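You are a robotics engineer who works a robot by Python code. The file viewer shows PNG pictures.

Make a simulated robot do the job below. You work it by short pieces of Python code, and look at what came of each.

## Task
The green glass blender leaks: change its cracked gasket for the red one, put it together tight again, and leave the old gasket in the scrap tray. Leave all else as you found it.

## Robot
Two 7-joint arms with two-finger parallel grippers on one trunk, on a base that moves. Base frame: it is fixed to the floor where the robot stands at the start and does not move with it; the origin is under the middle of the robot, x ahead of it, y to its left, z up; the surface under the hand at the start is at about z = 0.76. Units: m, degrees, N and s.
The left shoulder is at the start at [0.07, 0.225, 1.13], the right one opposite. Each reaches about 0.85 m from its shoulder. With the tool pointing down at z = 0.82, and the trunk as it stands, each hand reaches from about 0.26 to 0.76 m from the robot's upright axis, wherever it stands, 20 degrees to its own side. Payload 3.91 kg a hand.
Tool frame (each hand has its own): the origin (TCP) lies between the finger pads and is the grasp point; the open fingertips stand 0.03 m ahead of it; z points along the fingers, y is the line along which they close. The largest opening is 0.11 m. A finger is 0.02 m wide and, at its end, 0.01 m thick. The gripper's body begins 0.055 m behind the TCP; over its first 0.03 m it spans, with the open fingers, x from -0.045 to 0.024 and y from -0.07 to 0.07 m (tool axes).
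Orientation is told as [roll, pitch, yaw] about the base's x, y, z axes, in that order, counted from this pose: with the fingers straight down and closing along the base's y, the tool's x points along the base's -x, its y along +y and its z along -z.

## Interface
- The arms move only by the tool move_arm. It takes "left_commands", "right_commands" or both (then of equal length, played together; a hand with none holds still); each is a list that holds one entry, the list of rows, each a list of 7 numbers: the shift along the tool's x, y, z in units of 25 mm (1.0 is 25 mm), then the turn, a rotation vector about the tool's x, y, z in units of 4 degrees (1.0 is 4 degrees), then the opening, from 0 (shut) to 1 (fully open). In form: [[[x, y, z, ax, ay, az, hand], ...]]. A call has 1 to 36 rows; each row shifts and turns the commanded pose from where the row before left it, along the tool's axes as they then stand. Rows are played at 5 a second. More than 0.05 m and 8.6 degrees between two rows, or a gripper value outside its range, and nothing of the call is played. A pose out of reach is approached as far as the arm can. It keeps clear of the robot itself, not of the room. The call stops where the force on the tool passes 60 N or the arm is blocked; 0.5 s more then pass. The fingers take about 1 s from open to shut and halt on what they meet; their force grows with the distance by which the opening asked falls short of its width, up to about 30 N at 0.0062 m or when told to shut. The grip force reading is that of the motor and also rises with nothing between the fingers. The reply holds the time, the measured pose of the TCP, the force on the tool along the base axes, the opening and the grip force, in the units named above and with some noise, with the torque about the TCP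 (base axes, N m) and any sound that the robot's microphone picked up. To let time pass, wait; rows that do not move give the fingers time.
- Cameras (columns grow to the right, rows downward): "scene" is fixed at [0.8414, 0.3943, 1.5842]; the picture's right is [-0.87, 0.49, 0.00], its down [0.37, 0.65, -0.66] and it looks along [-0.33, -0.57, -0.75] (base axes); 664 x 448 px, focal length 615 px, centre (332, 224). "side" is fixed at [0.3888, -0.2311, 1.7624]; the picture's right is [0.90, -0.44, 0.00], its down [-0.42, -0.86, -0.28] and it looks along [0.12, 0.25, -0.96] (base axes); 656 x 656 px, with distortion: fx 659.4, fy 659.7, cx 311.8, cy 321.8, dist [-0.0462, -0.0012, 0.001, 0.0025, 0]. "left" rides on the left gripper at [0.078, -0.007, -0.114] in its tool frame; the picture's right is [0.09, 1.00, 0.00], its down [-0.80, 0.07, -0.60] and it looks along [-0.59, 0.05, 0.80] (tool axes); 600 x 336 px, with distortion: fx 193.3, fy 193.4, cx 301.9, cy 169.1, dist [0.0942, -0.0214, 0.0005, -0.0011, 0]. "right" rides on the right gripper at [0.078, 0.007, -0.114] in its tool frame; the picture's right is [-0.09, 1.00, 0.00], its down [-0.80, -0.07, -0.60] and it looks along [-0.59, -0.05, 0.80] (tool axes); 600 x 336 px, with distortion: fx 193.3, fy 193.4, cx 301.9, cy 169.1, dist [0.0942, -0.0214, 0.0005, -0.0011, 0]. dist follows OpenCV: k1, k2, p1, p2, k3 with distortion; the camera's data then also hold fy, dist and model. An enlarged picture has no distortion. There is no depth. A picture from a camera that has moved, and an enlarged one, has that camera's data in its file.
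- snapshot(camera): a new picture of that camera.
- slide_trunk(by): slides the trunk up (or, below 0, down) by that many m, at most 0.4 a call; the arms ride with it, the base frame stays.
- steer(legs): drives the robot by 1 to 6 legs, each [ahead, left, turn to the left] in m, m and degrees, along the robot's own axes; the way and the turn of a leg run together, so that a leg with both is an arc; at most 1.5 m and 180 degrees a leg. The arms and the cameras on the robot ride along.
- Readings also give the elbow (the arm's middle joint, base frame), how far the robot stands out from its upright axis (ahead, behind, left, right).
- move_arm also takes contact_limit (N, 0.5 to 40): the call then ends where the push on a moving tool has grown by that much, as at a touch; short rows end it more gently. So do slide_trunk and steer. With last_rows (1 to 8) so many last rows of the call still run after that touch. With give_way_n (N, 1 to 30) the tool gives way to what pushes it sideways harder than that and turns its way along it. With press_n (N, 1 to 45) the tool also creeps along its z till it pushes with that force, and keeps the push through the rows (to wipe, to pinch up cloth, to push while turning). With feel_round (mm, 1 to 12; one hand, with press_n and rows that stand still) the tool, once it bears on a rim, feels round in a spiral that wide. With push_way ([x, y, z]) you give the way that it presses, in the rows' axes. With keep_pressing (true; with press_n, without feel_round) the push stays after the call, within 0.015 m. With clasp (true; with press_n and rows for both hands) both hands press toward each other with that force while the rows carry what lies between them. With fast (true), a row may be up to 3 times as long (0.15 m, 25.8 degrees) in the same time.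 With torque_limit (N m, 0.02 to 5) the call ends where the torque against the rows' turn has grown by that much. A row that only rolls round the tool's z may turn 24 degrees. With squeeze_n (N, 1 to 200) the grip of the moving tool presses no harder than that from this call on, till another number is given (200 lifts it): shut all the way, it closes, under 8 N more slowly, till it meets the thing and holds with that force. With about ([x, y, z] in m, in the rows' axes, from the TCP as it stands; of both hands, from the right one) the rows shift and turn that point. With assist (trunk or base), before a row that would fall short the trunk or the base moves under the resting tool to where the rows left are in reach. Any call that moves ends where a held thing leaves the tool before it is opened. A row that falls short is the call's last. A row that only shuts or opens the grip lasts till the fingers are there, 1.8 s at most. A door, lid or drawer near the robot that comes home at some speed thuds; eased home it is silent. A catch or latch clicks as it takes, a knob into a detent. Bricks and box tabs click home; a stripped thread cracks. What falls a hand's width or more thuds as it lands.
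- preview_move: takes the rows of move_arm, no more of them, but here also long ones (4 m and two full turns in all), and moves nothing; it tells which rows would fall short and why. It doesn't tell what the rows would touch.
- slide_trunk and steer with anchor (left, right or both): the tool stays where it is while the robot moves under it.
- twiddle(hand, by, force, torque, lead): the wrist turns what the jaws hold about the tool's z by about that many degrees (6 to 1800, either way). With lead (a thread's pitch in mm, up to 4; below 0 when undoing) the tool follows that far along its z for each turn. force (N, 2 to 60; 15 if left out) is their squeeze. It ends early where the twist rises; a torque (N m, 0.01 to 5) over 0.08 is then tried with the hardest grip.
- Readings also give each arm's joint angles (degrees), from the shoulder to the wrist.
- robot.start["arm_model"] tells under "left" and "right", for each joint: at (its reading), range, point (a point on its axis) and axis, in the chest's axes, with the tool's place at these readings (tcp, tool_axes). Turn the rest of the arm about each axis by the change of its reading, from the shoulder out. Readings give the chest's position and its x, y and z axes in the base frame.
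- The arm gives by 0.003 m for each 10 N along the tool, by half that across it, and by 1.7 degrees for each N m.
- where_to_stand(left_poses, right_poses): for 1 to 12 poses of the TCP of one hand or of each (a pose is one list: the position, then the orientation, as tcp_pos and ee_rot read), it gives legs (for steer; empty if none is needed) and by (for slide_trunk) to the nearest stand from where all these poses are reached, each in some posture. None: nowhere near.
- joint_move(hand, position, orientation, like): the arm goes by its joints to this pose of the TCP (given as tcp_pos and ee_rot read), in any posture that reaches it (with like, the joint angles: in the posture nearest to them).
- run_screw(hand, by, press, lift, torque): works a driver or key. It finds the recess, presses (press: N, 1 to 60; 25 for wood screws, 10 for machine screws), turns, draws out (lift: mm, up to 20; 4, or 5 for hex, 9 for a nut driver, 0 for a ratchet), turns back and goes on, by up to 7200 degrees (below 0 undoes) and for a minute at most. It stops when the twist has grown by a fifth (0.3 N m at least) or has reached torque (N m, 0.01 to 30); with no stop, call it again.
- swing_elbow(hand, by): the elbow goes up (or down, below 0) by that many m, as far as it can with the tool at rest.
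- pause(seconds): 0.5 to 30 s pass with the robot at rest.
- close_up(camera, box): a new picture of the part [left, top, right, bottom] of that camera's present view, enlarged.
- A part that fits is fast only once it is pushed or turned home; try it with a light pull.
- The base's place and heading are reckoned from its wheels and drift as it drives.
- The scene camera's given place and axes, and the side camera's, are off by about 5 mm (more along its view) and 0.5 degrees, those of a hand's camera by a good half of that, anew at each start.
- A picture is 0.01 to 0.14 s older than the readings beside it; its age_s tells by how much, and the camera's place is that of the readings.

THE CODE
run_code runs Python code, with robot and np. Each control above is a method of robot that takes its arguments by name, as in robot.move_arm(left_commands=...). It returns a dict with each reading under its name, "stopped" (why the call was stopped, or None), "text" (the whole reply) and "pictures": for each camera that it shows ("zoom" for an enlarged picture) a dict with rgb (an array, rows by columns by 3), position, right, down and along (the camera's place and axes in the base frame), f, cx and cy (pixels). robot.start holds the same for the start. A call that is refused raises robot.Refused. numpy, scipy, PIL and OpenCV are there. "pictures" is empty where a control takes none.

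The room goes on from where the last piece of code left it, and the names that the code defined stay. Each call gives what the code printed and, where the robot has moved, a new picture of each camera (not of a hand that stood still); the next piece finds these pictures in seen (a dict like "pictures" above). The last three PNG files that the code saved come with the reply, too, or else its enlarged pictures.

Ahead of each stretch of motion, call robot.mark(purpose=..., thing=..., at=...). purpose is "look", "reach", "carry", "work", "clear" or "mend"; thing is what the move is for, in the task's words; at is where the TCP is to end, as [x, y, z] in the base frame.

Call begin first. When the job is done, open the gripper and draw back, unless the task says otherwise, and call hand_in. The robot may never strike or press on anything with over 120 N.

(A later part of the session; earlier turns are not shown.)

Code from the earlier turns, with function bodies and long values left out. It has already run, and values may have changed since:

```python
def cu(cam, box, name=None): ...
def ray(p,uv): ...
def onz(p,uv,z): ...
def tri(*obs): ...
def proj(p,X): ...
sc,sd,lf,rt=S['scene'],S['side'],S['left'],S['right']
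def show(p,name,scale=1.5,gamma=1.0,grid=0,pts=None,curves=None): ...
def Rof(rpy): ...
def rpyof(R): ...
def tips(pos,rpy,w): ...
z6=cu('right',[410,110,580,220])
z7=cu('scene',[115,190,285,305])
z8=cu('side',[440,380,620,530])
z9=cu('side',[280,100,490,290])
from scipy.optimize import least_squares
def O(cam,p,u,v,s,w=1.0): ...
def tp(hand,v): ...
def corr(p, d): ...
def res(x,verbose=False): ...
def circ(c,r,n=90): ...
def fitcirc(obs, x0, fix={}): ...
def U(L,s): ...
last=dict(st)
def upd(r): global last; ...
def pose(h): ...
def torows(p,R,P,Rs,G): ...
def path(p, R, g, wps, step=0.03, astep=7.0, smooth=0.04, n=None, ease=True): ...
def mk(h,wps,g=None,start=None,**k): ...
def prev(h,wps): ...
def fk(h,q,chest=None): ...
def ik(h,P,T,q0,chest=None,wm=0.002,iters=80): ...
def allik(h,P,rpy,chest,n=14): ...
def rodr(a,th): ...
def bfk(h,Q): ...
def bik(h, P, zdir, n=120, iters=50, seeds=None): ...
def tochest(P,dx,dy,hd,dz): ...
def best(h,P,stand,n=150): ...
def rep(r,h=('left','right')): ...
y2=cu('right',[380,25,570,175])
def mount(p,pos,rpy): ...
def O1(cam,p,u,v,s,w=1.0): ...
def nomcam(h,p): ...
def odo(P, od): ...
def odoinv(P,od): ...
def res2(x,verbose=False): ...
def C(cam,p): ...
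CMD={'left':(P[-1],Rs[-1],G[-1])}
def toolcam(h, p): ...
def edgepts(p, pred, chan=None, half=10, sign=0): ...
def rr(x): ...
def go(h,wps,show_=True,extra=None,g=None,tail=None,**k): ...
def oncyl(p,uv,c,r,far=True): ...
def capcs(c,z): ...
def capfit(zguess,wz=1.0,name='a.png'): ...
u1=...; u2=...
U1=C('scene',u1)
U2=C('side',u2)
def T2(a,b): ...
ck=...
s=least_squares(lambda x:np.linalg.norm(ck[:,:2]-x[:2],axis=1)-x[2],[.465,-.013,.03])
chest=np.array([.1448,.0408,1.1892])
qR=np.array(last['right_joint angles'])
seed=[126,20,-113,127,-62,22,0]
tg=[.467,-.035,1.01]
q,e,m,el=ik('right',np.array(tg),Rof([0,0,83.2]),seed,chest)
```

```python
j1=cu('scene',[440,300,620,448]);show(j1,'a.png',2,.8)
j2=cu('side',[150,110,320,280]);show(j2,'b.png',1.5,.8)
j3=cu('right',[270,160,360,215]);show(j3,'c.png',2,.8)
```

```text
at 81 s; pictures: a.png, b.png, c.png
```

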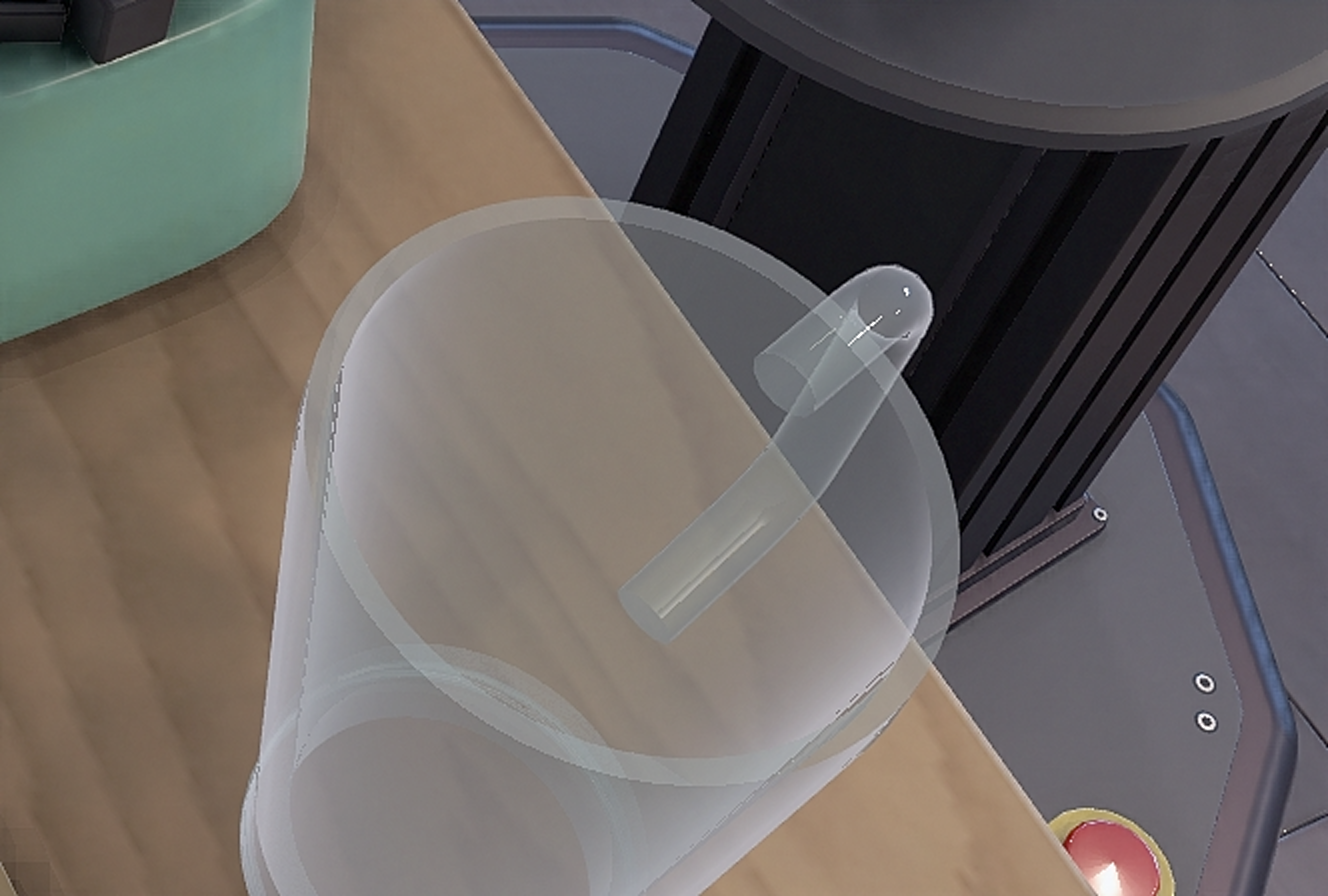

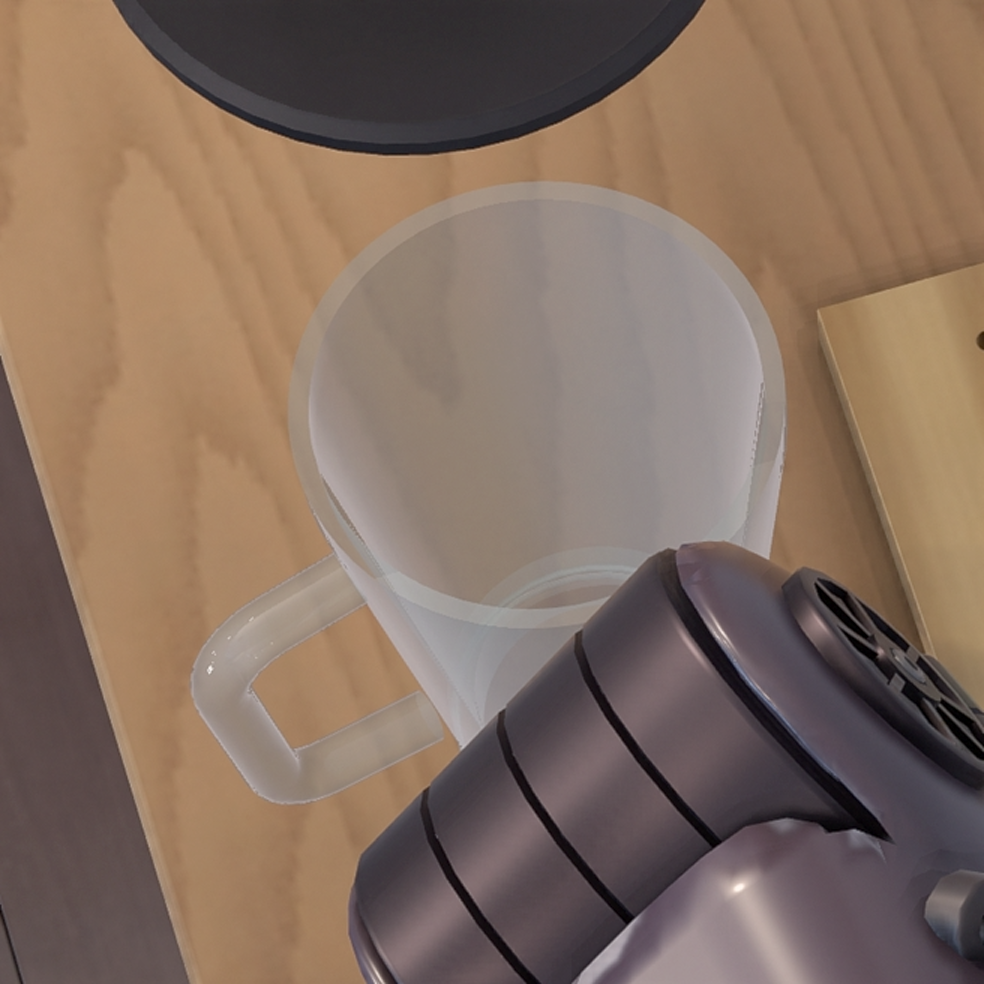

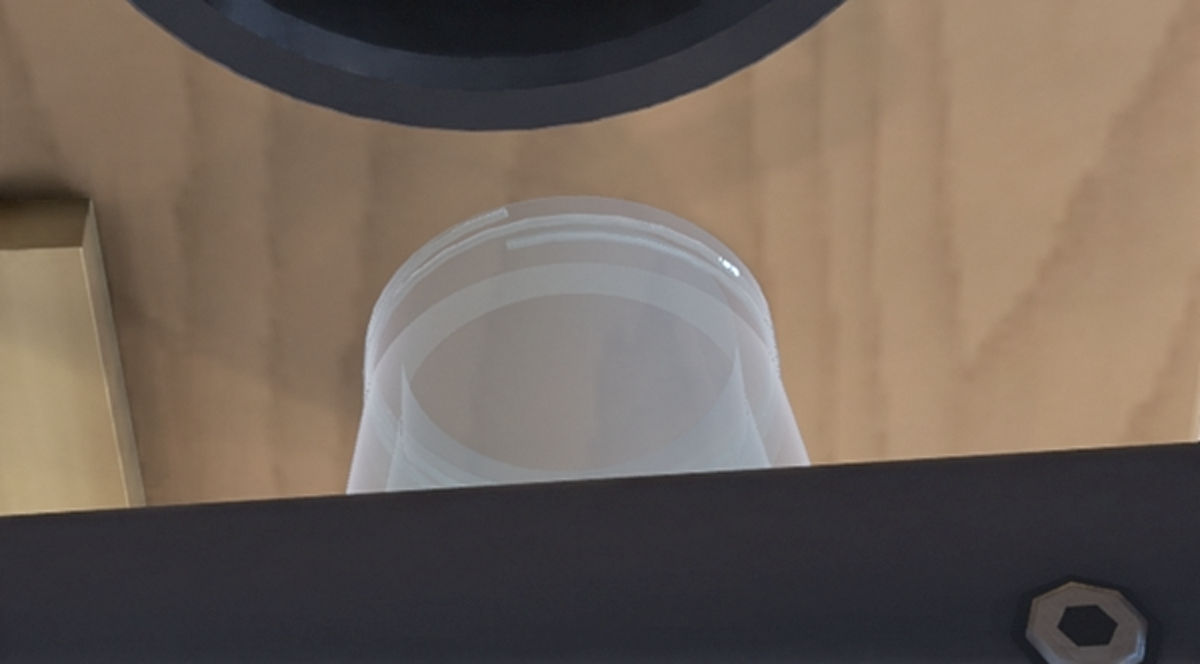

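```python
h1=cu('right',[250,90,360,175]);H1=C('right',h1)
HUB=np.array([.4656,-.0123,.926])
cs=[circ(HUB,.0068,30),circ([*HUB[:2],.9043],.0277),circ([.466,-.0119,.9157],.0506),circ([*HUB[:2],.901],.0416)]
show(H1,'a.png',2,.7,curves=cs)
h2=cu('scene',[355,150,485,290]);show(C('scene',h2),'b.png',2,.7,pts=tips(last['right_tcp_pos'],last['right_ee_rot'],.11),curves=cs)
```

```text
at 81 s; pictures: a.png, b.png
```

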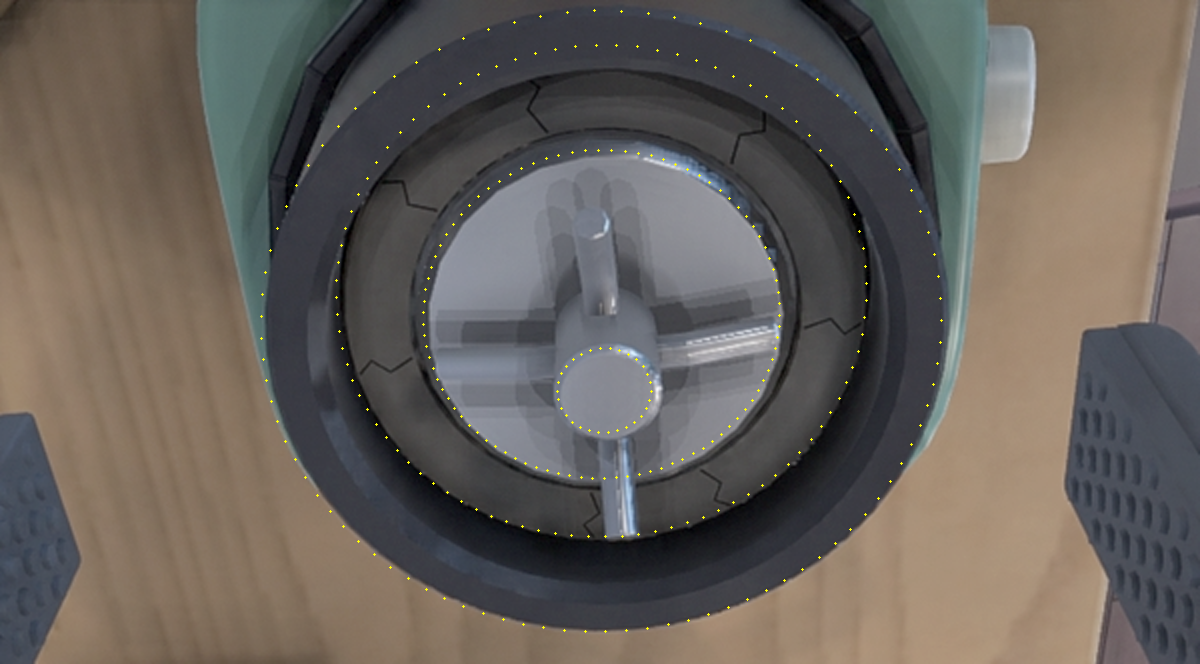

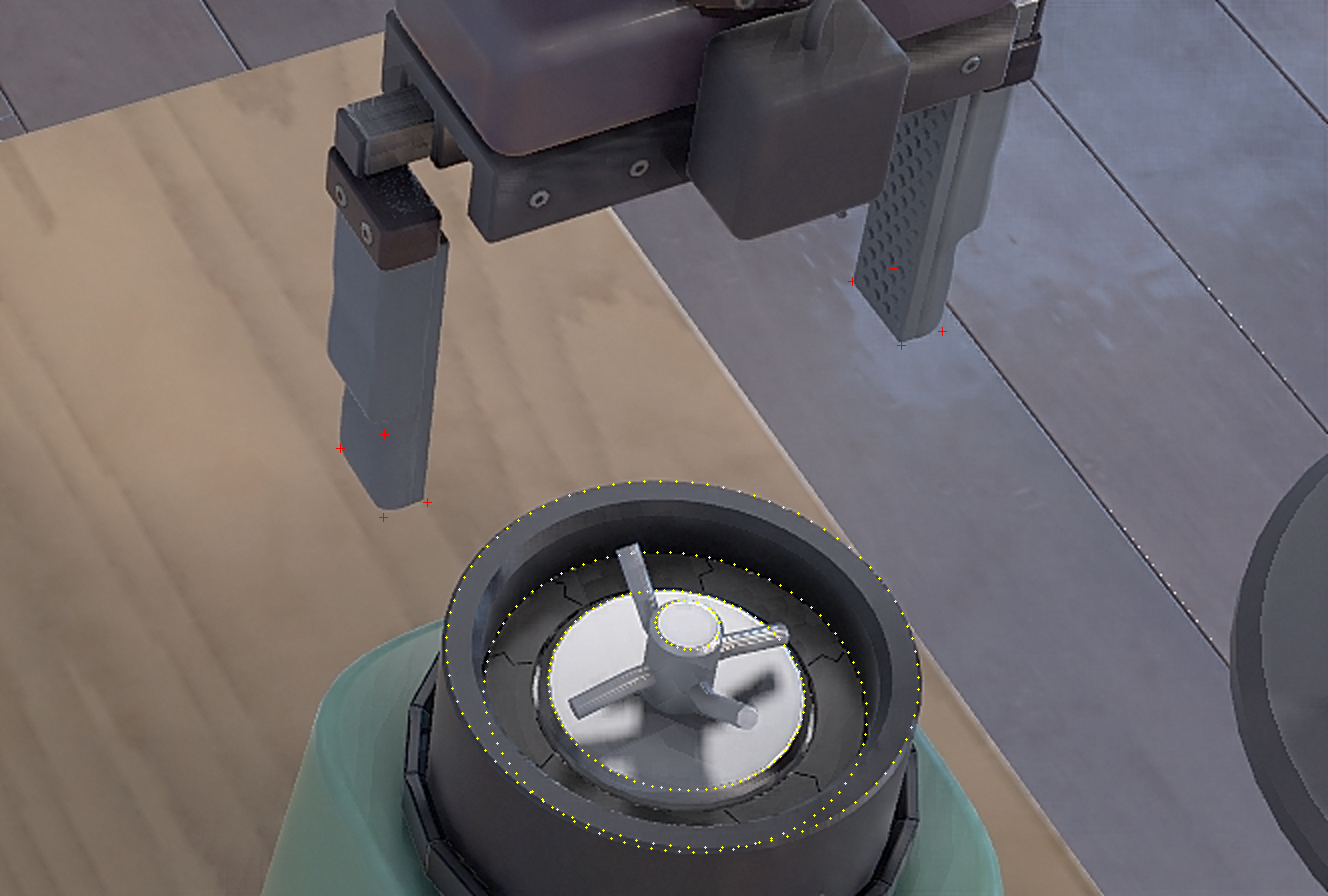

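```python
robot.mark(purpose='reach',thing='blade unit with the cracked gasket',at=[.465,-.0125,.9478])
P_HUB=np.array([.4648,-.0126,.9476])
r=go('right',[([*P_HUB[:2],.975],None,.34),(P_HUB,None,.3)],step=.014,smooth=.012,tail=[0,0,0])
h3=cu('right',[235,70,385,200]);show(h3,'a.png',2,.7)
```

```text
stopped: None
   time: 84.2
   right_tcp_pos: [0.4649, -0.0126, 0.9474]
   right_ee_rot: [0.2, 0.1, 83.4]
   right_wrist_force: [0.2, 0.2, -0.2]
   right_mean force: [0.02, -0.08, -0.35]
   right_ft_torque: [0.01, 0.04, -0.01]
   right_gripper_width: 0.015
   right_grip_force: 29.9
   right_joint angles: [121.0, 22.3, -113.7, 129.8, -63.4, 15.1, 111.9]
   right_elbow: [0.4572, -0.2793, 1.3276]
   right joints allow a turn about the tool's z of: [60.0, -300.0]
   robot x, y, heading: [0.1402, 0.0394, 0.2]
   chest position: [0.144, 0.0426, 1.1889]
at 84 s; pictures: scene, right, side, a.png
```

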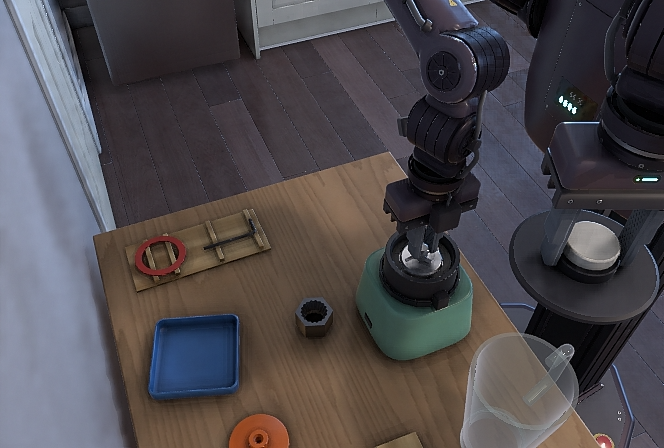

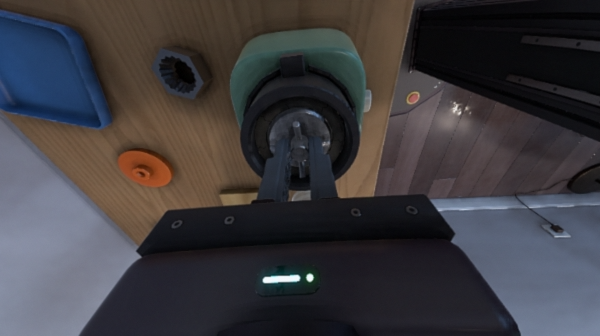

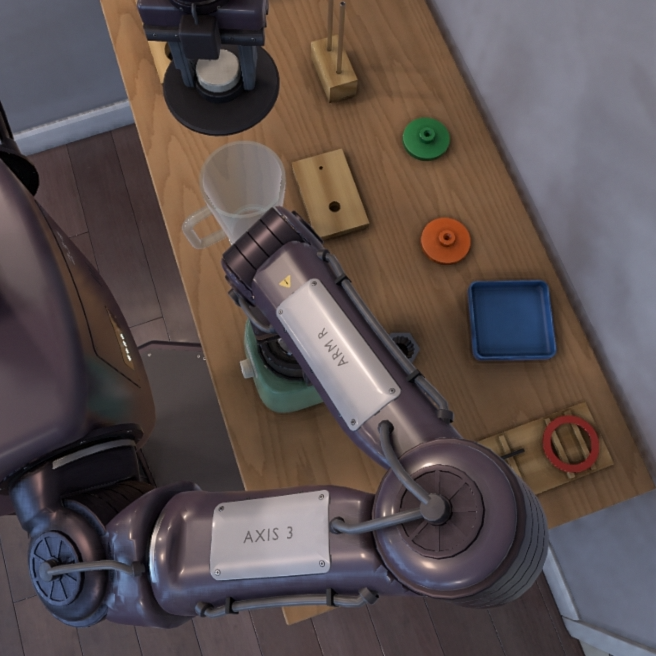

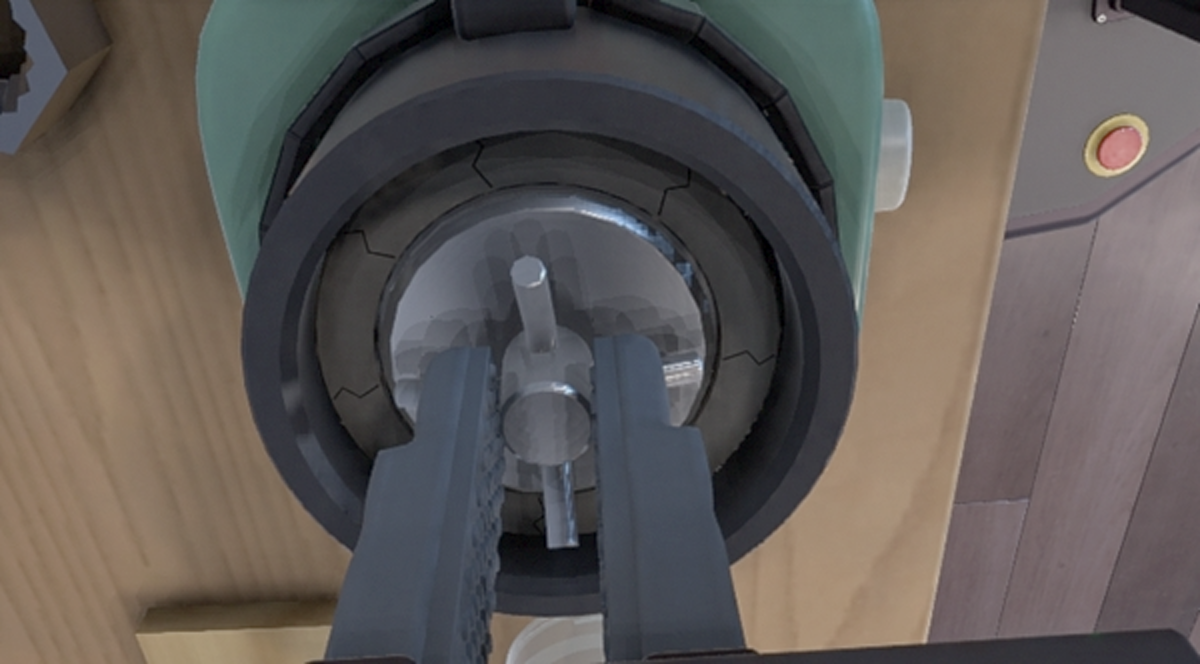

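```python
robot.mark(purpose='carry',thing='blade unit with the cracked gasket',at=[.4648,-.0126,1.01])
r=go('right',[(P_HUB+[0,0,.062],None,0)],step=.01,extra=dict(contact_limit=8))
h4=cu('scene',[375,165,485,300]);show(h4,'a.png',2,.7)
h5=cu('right',[235,70,385,200]);show(h5,'b.png',2,.7)
```

```text
stopped: None
   time: 87.2
   right_tcp_pos: [0.465, -0.0115, 1.0101]
   right_ee_rot: [0.2, 0.1, 83.4]
   right_wrist_force: [-0.3, -0.6, -0.7]
   right_ft_torque: [-0.06, 0.02, -0.01]
   right_gripper_width: 0.015
   right_grip_force: 30.3
   right_joint angles: [127.5, 25.4, -106.5, 130.0, -68.1, 26.0, 111.6]
   right_elbow: [0.436, -0.2929, 1.3539]
   right joints allow a turn about the tool's z of: [60.0, -290.0]
   robot x, y, heading: [0.1402, 0.0394, 0.2]
   chest position: [0.1439, 0.0426, 1.1889]
at 87 s; pictures: scene, right, side, a.png, b.png
```

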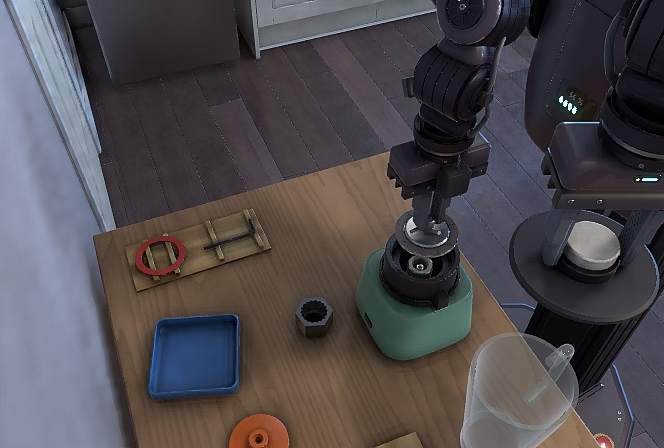

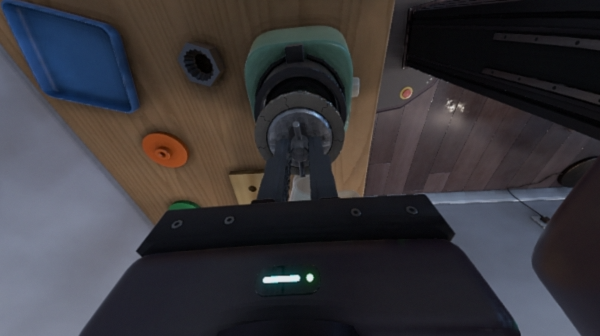

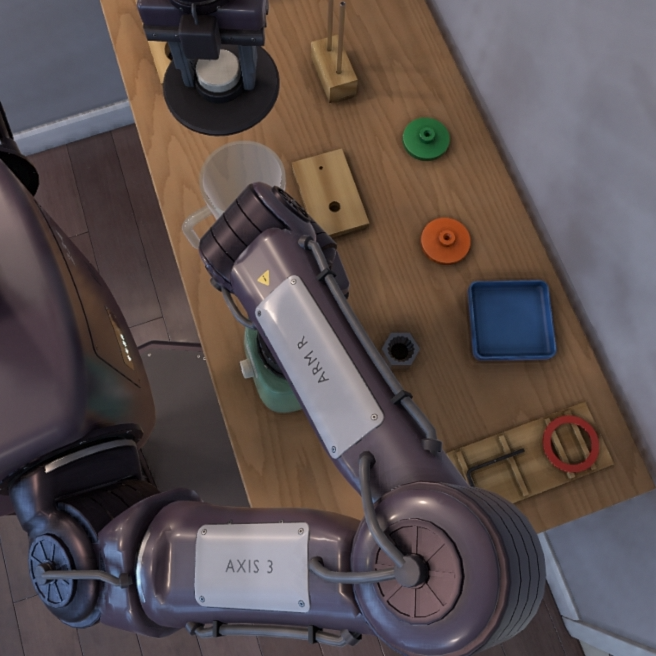

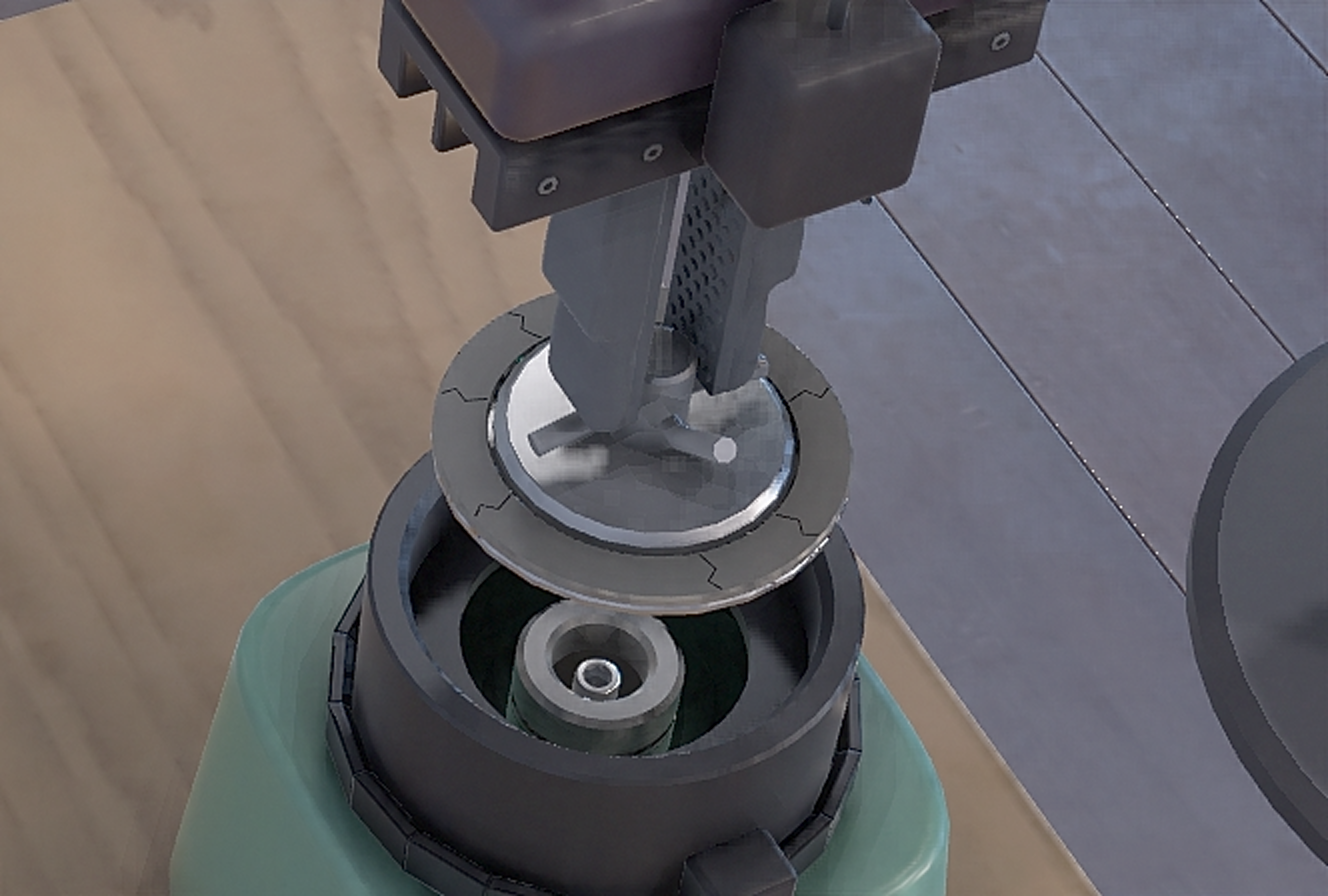

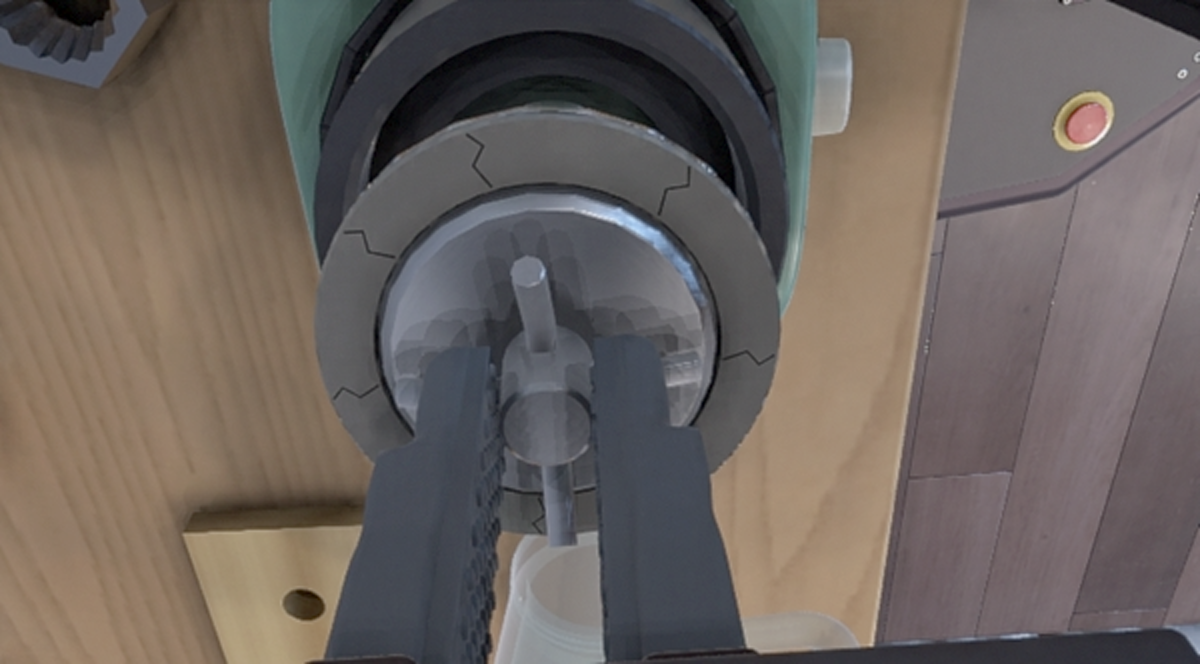

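```python
k1=cu('scene',[388,205,468,285]);show(k1,'a.png',2.4,.6)
k2=cu('right',[262,80,342,125]);show(k2,'b.png',2.2,.6)
k3=cu('scene',[128,228,198,284]);show(k3,'c.png',2,.8)
```

```text
at 87 s; pictures: a.png, b.png, c.png
```

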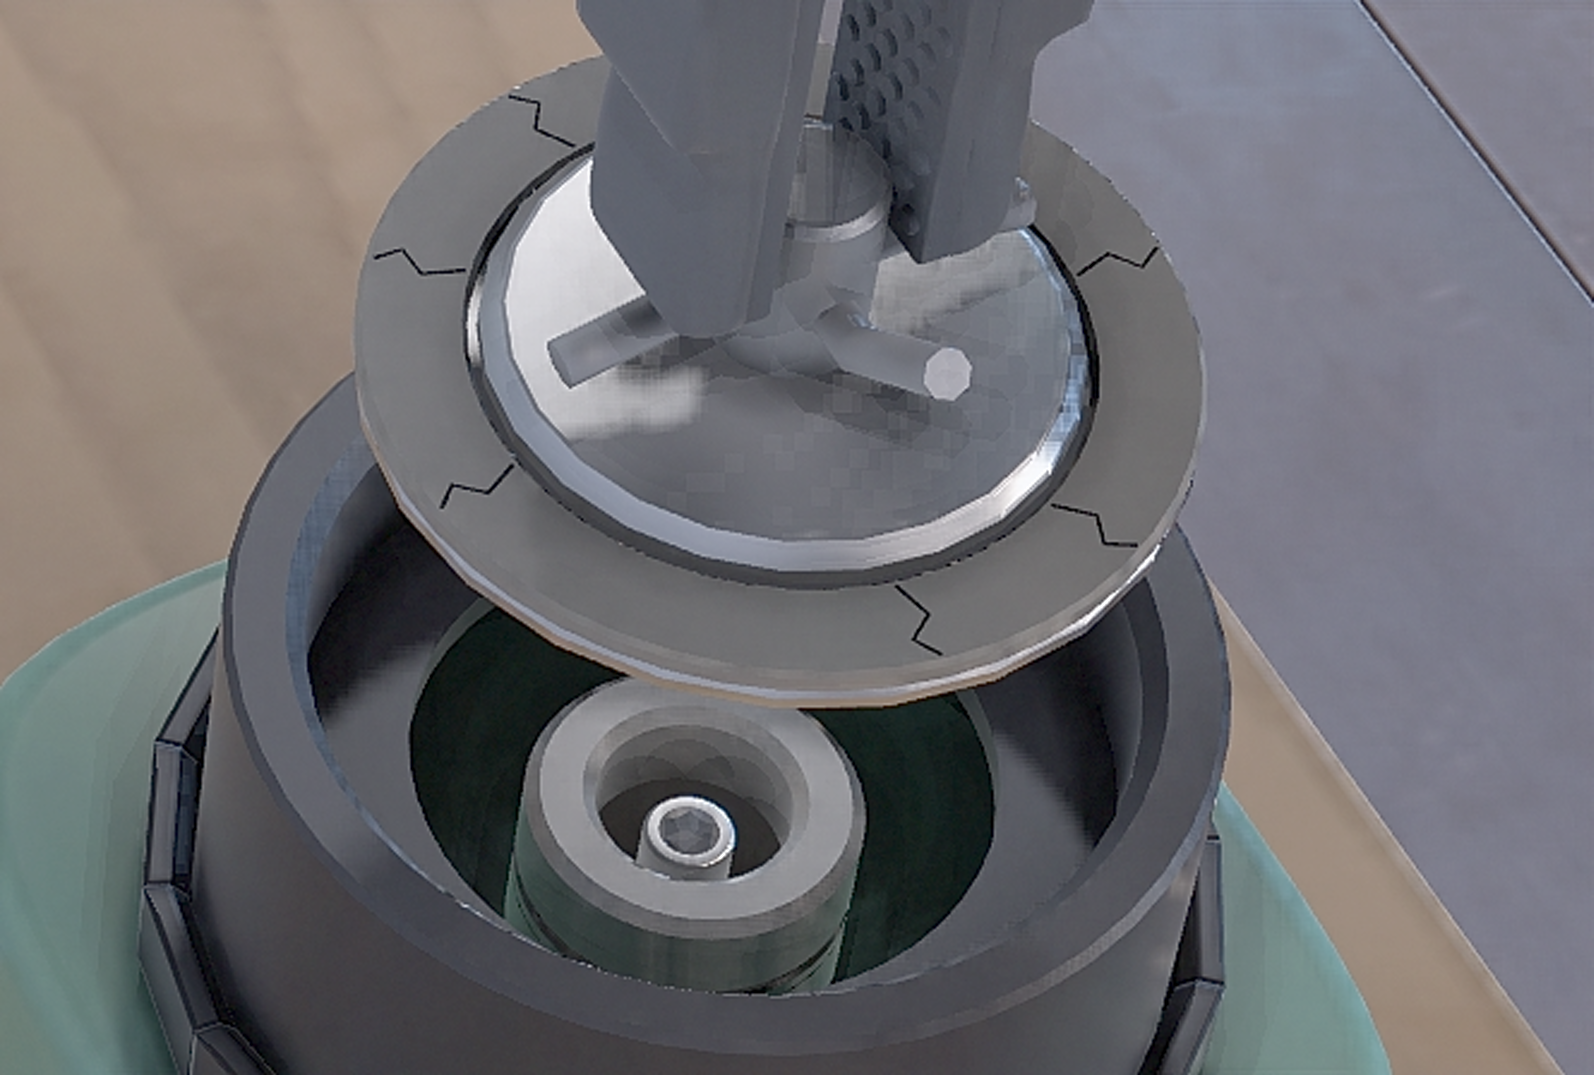

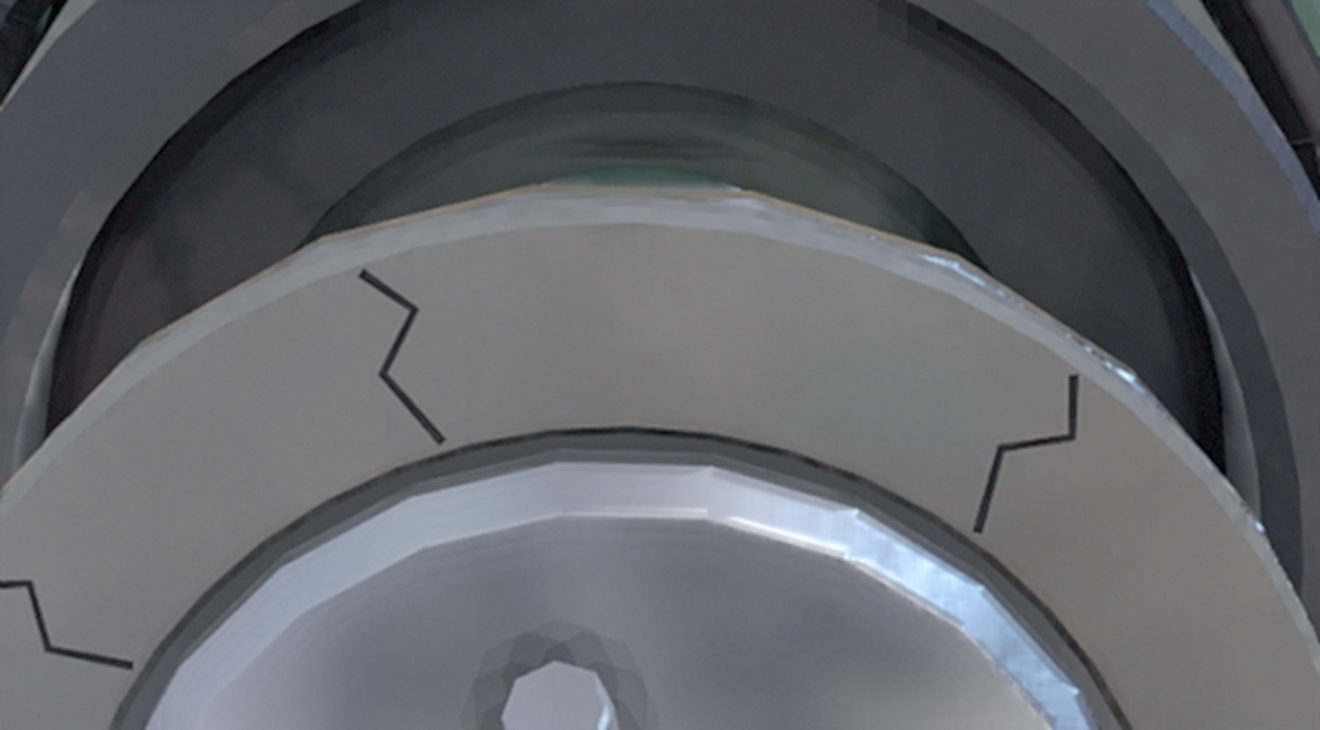

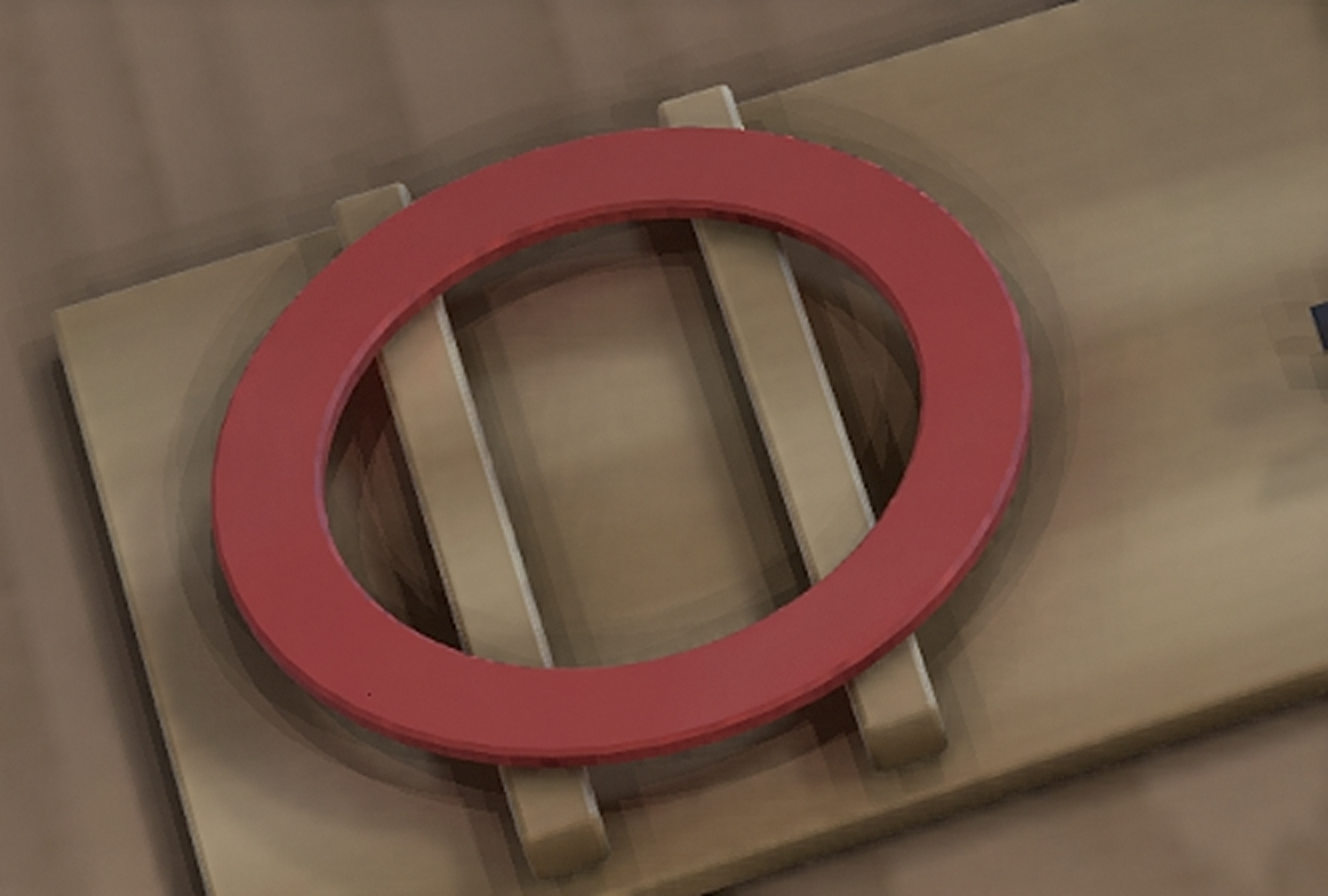

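```python
K1=C('scene',k1)
ck2=U([(573,146),(466,270),(513,465),(896,587),(1052,505),(1078,274)],2.4)
f,e=fitcirc([(K1,ck2)],[.4656,-.012,.9635,.03175],{3:.03175,2:.9635});print(f,e)
c2=f[:2]
print('gasket top edge',fitcirc([(K1,U([(358,310),(420,160),(560,70),(1100,165),(1190,300),(1200,380)],2.4))],[*c2,.9635,.0416],{0:c2[0],1:c2[1],2:.9632}))
print('flange bottom',fitcirc([(K1,U([(470,588),(560,645),(660,686),(775,707),(885,706),(990,682),(1080,637),(1150,570)],2.4))],[*c2,.9575,.0416],{0:c2[0],1:c2[1],2:.9575}))
print('coupling',fitcirc([(K1,U([(540,790),(852,810),(700,918),(600,890),(800,885),(800,715),(600,700)],2.4))],[*HUB[:2],.89,.015],{0:HUB[0],1:HUB[1]}))
print('collar hole',fitcirc([(K1,U([(410,740),(995,820),(450,865),(940,925),(490,612)],2.4))],[*HUB[:2],.89,.03],{0:HUB[0],1:HUB[1]}))
show(K1,'a.png',2.4,.6,curves=[circ([*c2,.9635],.0413,140),circ([*c2,.9605],.0413,140),circ([*c2,.9575],.0413,140)])
SD=C('side',sd);SC=C('scene',sc);Z7=C('scene',z7);Z8=C('side',z8);K3=C('scene',k3)
print('red',fitcirc([(K3,U([(216,490),(690,129),(1022,370),(400,210),(900,178)],2)),(Z8,U([(562,420),(710,276),(863,435),(820,322),(605,318)],1.5))],[.77,-.308,.778,.0413]))
print('red in',fitcirc([(K3,U([(328,490),(580,669),(918,400),(400,622),(820,585)],2)),(Z8,U([(600,415),(725,541),(640,505),(790,520)],1.5))],[.77,-.308,.778,.03]))
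print('table',tri((C('side',z9),U([(414,645)],1.5)[0]),(C('right',z6),U([(390,228)],1.7)[0])),tri((C('side',z9),U([(414,645)],1.5)[0]),(C('right',y2),U([(531,283)],2)[0])))
```

```text
[ 0.4666 -0.0111  0.9635  0.0318] [ 0.1 -0.1 -0.1  0.1 -0.  -0.1]
gasket top edge (array([ 0.4666, -0.0111,  0.9632,  0.0414]), array([-0. ,  0.2, -0.2,  0.5,  0.1, -0.5]))
flange bottom (array([ 0.4666, -0.0111,  0.9575,  0.0412]), array([ 0.1, -0.3, -0.2, -0.2, -0.1,  0.1,  0.3,  0.4]))
coupling (array([ 0.4656, -0.0123,  0.8888,  0.016 ]), array([ 0.6, -0. , -0.1,  0.7, -1.1,  0. , -0.1]))
collar hole (array([ 0.4656, -0.0123,  0.893 ,  0.0302]), array([ 0.5,  0.3, -0.2, -0.2, -0.3]))
red (array([ 0.7693, -0.3076,  0.7788,  0.0409]), array([-0.3, -0.4,  0.6, -0.2,  0.4,  0.5, -0.2, -0.6,  1.7, -1.4]))
red in (array([ 0.7691, -0.3083,  0.7761,  0.0303]), array([-0.3, -0.1,  0.1, -0. ,  0.4, -0. , -0.1, -0.5,  0.6]))
table (array([0.662 , 0.1382, 0.7606]), [0.0017, 0.0017]) (array([0.6612, 0.1347, 0.7672]), [0.0003, 0.0003])
at 87 s; pictures: a.png
```

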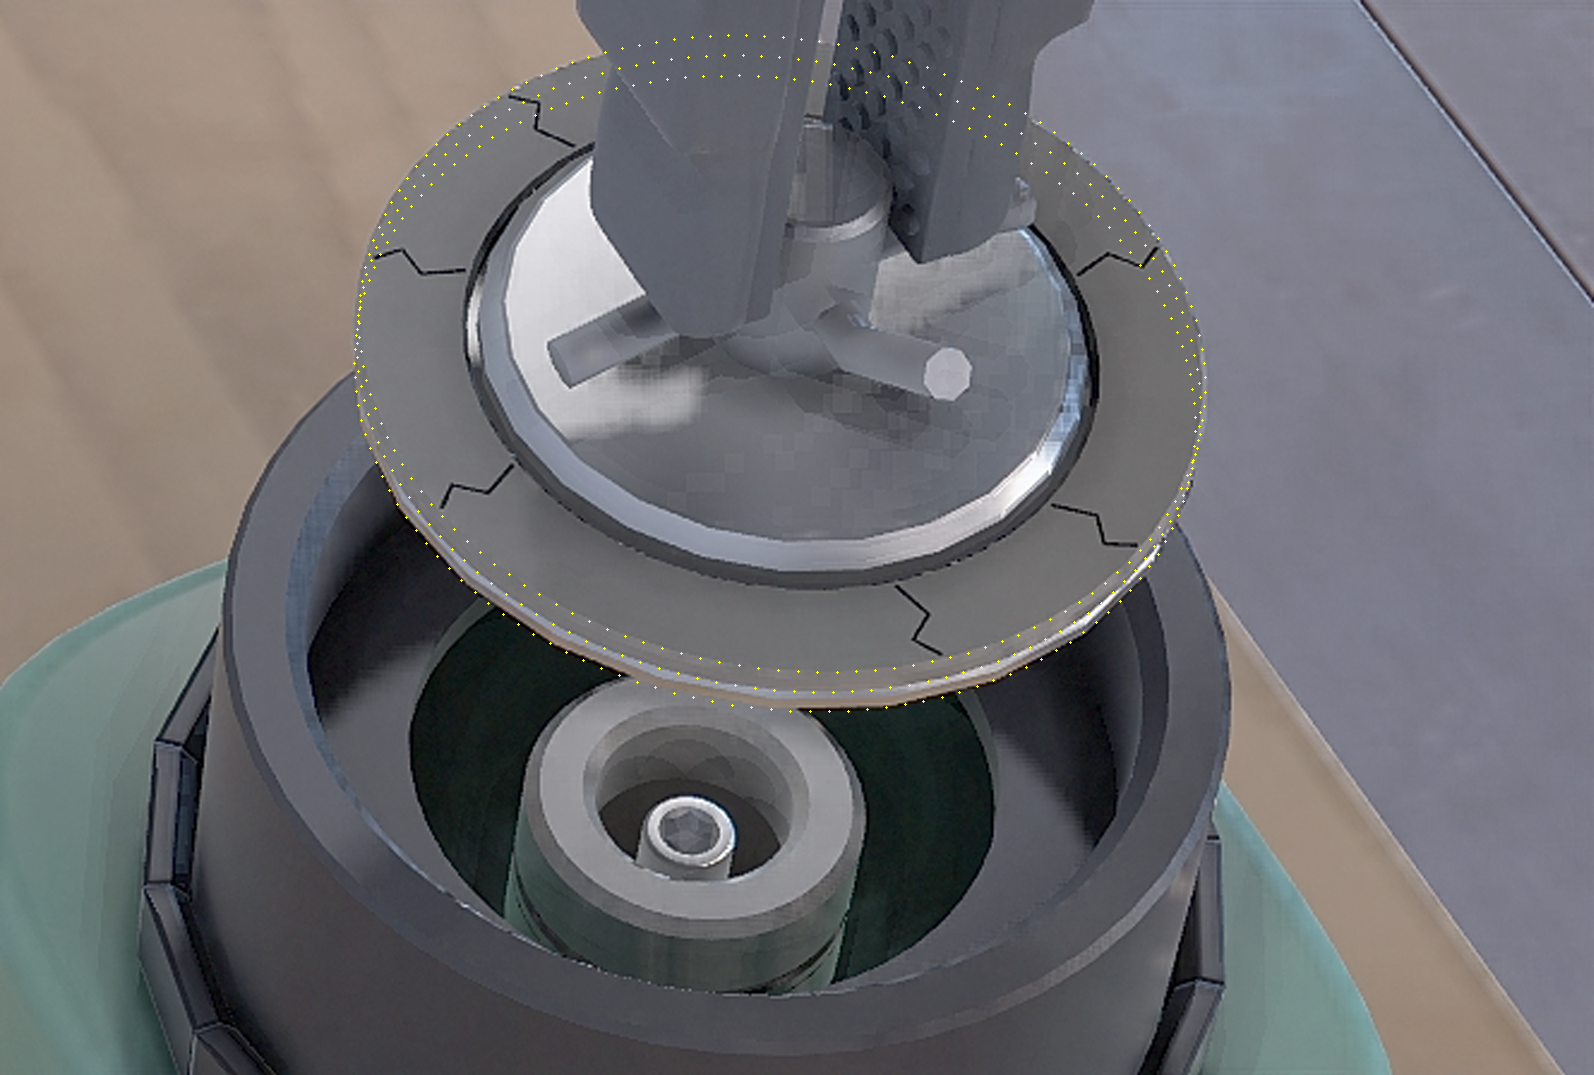

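```python
SPOT=np.array([.555,-.19])
p,R,g=CMD['right']
wps=[([.52,-.135,.995],None,0),([*SPOT,.91],None,0),([*SPOT,.832],None,0)]
P,Rs,G=path(p,R,0,wps,step=.025,smooth=.035)
t=robot.preview_move(right_commands=[torows(p,R,P+[np.r_[SPOT,.79]],Rs+[Rs[-1]],G+[0])])['text'];print(t,len(P))
if t.startswith('every'):
    robot.mark(purpose='carry',thing='blade unit with the cracked gasket',at=[*SPOT,.814])
    r=go('right',wps,step=.025,smooth=.035,show_=False)
    r=go('right',[([*SPOT,.808],None,0)],step=.002,ease=False,extra=dict(contact_limit=2.5))
    m1=cu('right',[235,70,385,200]);show(m1,'a.png',2,.7)
    m2=cu('scene',[265,195,365,285]);show(m2,'b.png',2,.7)
```

```text
every row is in reach 16
stopped: stopped in row 6 (right hand): the force on the tool changed by as much as was asked; the commanded pose now lies on the row's line, as far along as the tool got
   time: 92.5
   right_tcp_pos: [0.5551, -0.1891, 0.8236]
   right_ee_rot: [0.3, 0.0, 83.4]
   right_wrist_force: [0.0, 0.7, -0.6]
   right_ft_torque: [-0.03, -0.01, -0.01]
   right_gripper_width: 0.015
   right_grip_force: 30.0
   right_joint angles: [100.0, 50.9, -123.4, 112.2, -63.9, -3.4, 65.4]
   right_elbow: [0.413, -0.4049, 1.2147]
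   right joints allow a turn about the tool's z of: [110.0, -240.0]
   robot x, y, heading: [0.1402, 0.0394, 0.2]
   chest position: [0.1443, 0.0425, 1.1931]
   stopped in row 6 (right hand): the force on the tool changed by as much as was asked; the commanded pose now lies on the row's line, as far along as the tool got
STOPPED stopped in row 6 (right hand): the force on the tool changed by as much as was asked; the commanded pose now lies on the row's line, as far along as the tool got
at 93 s; pictures: scene, right, side, a.png, b.png
```

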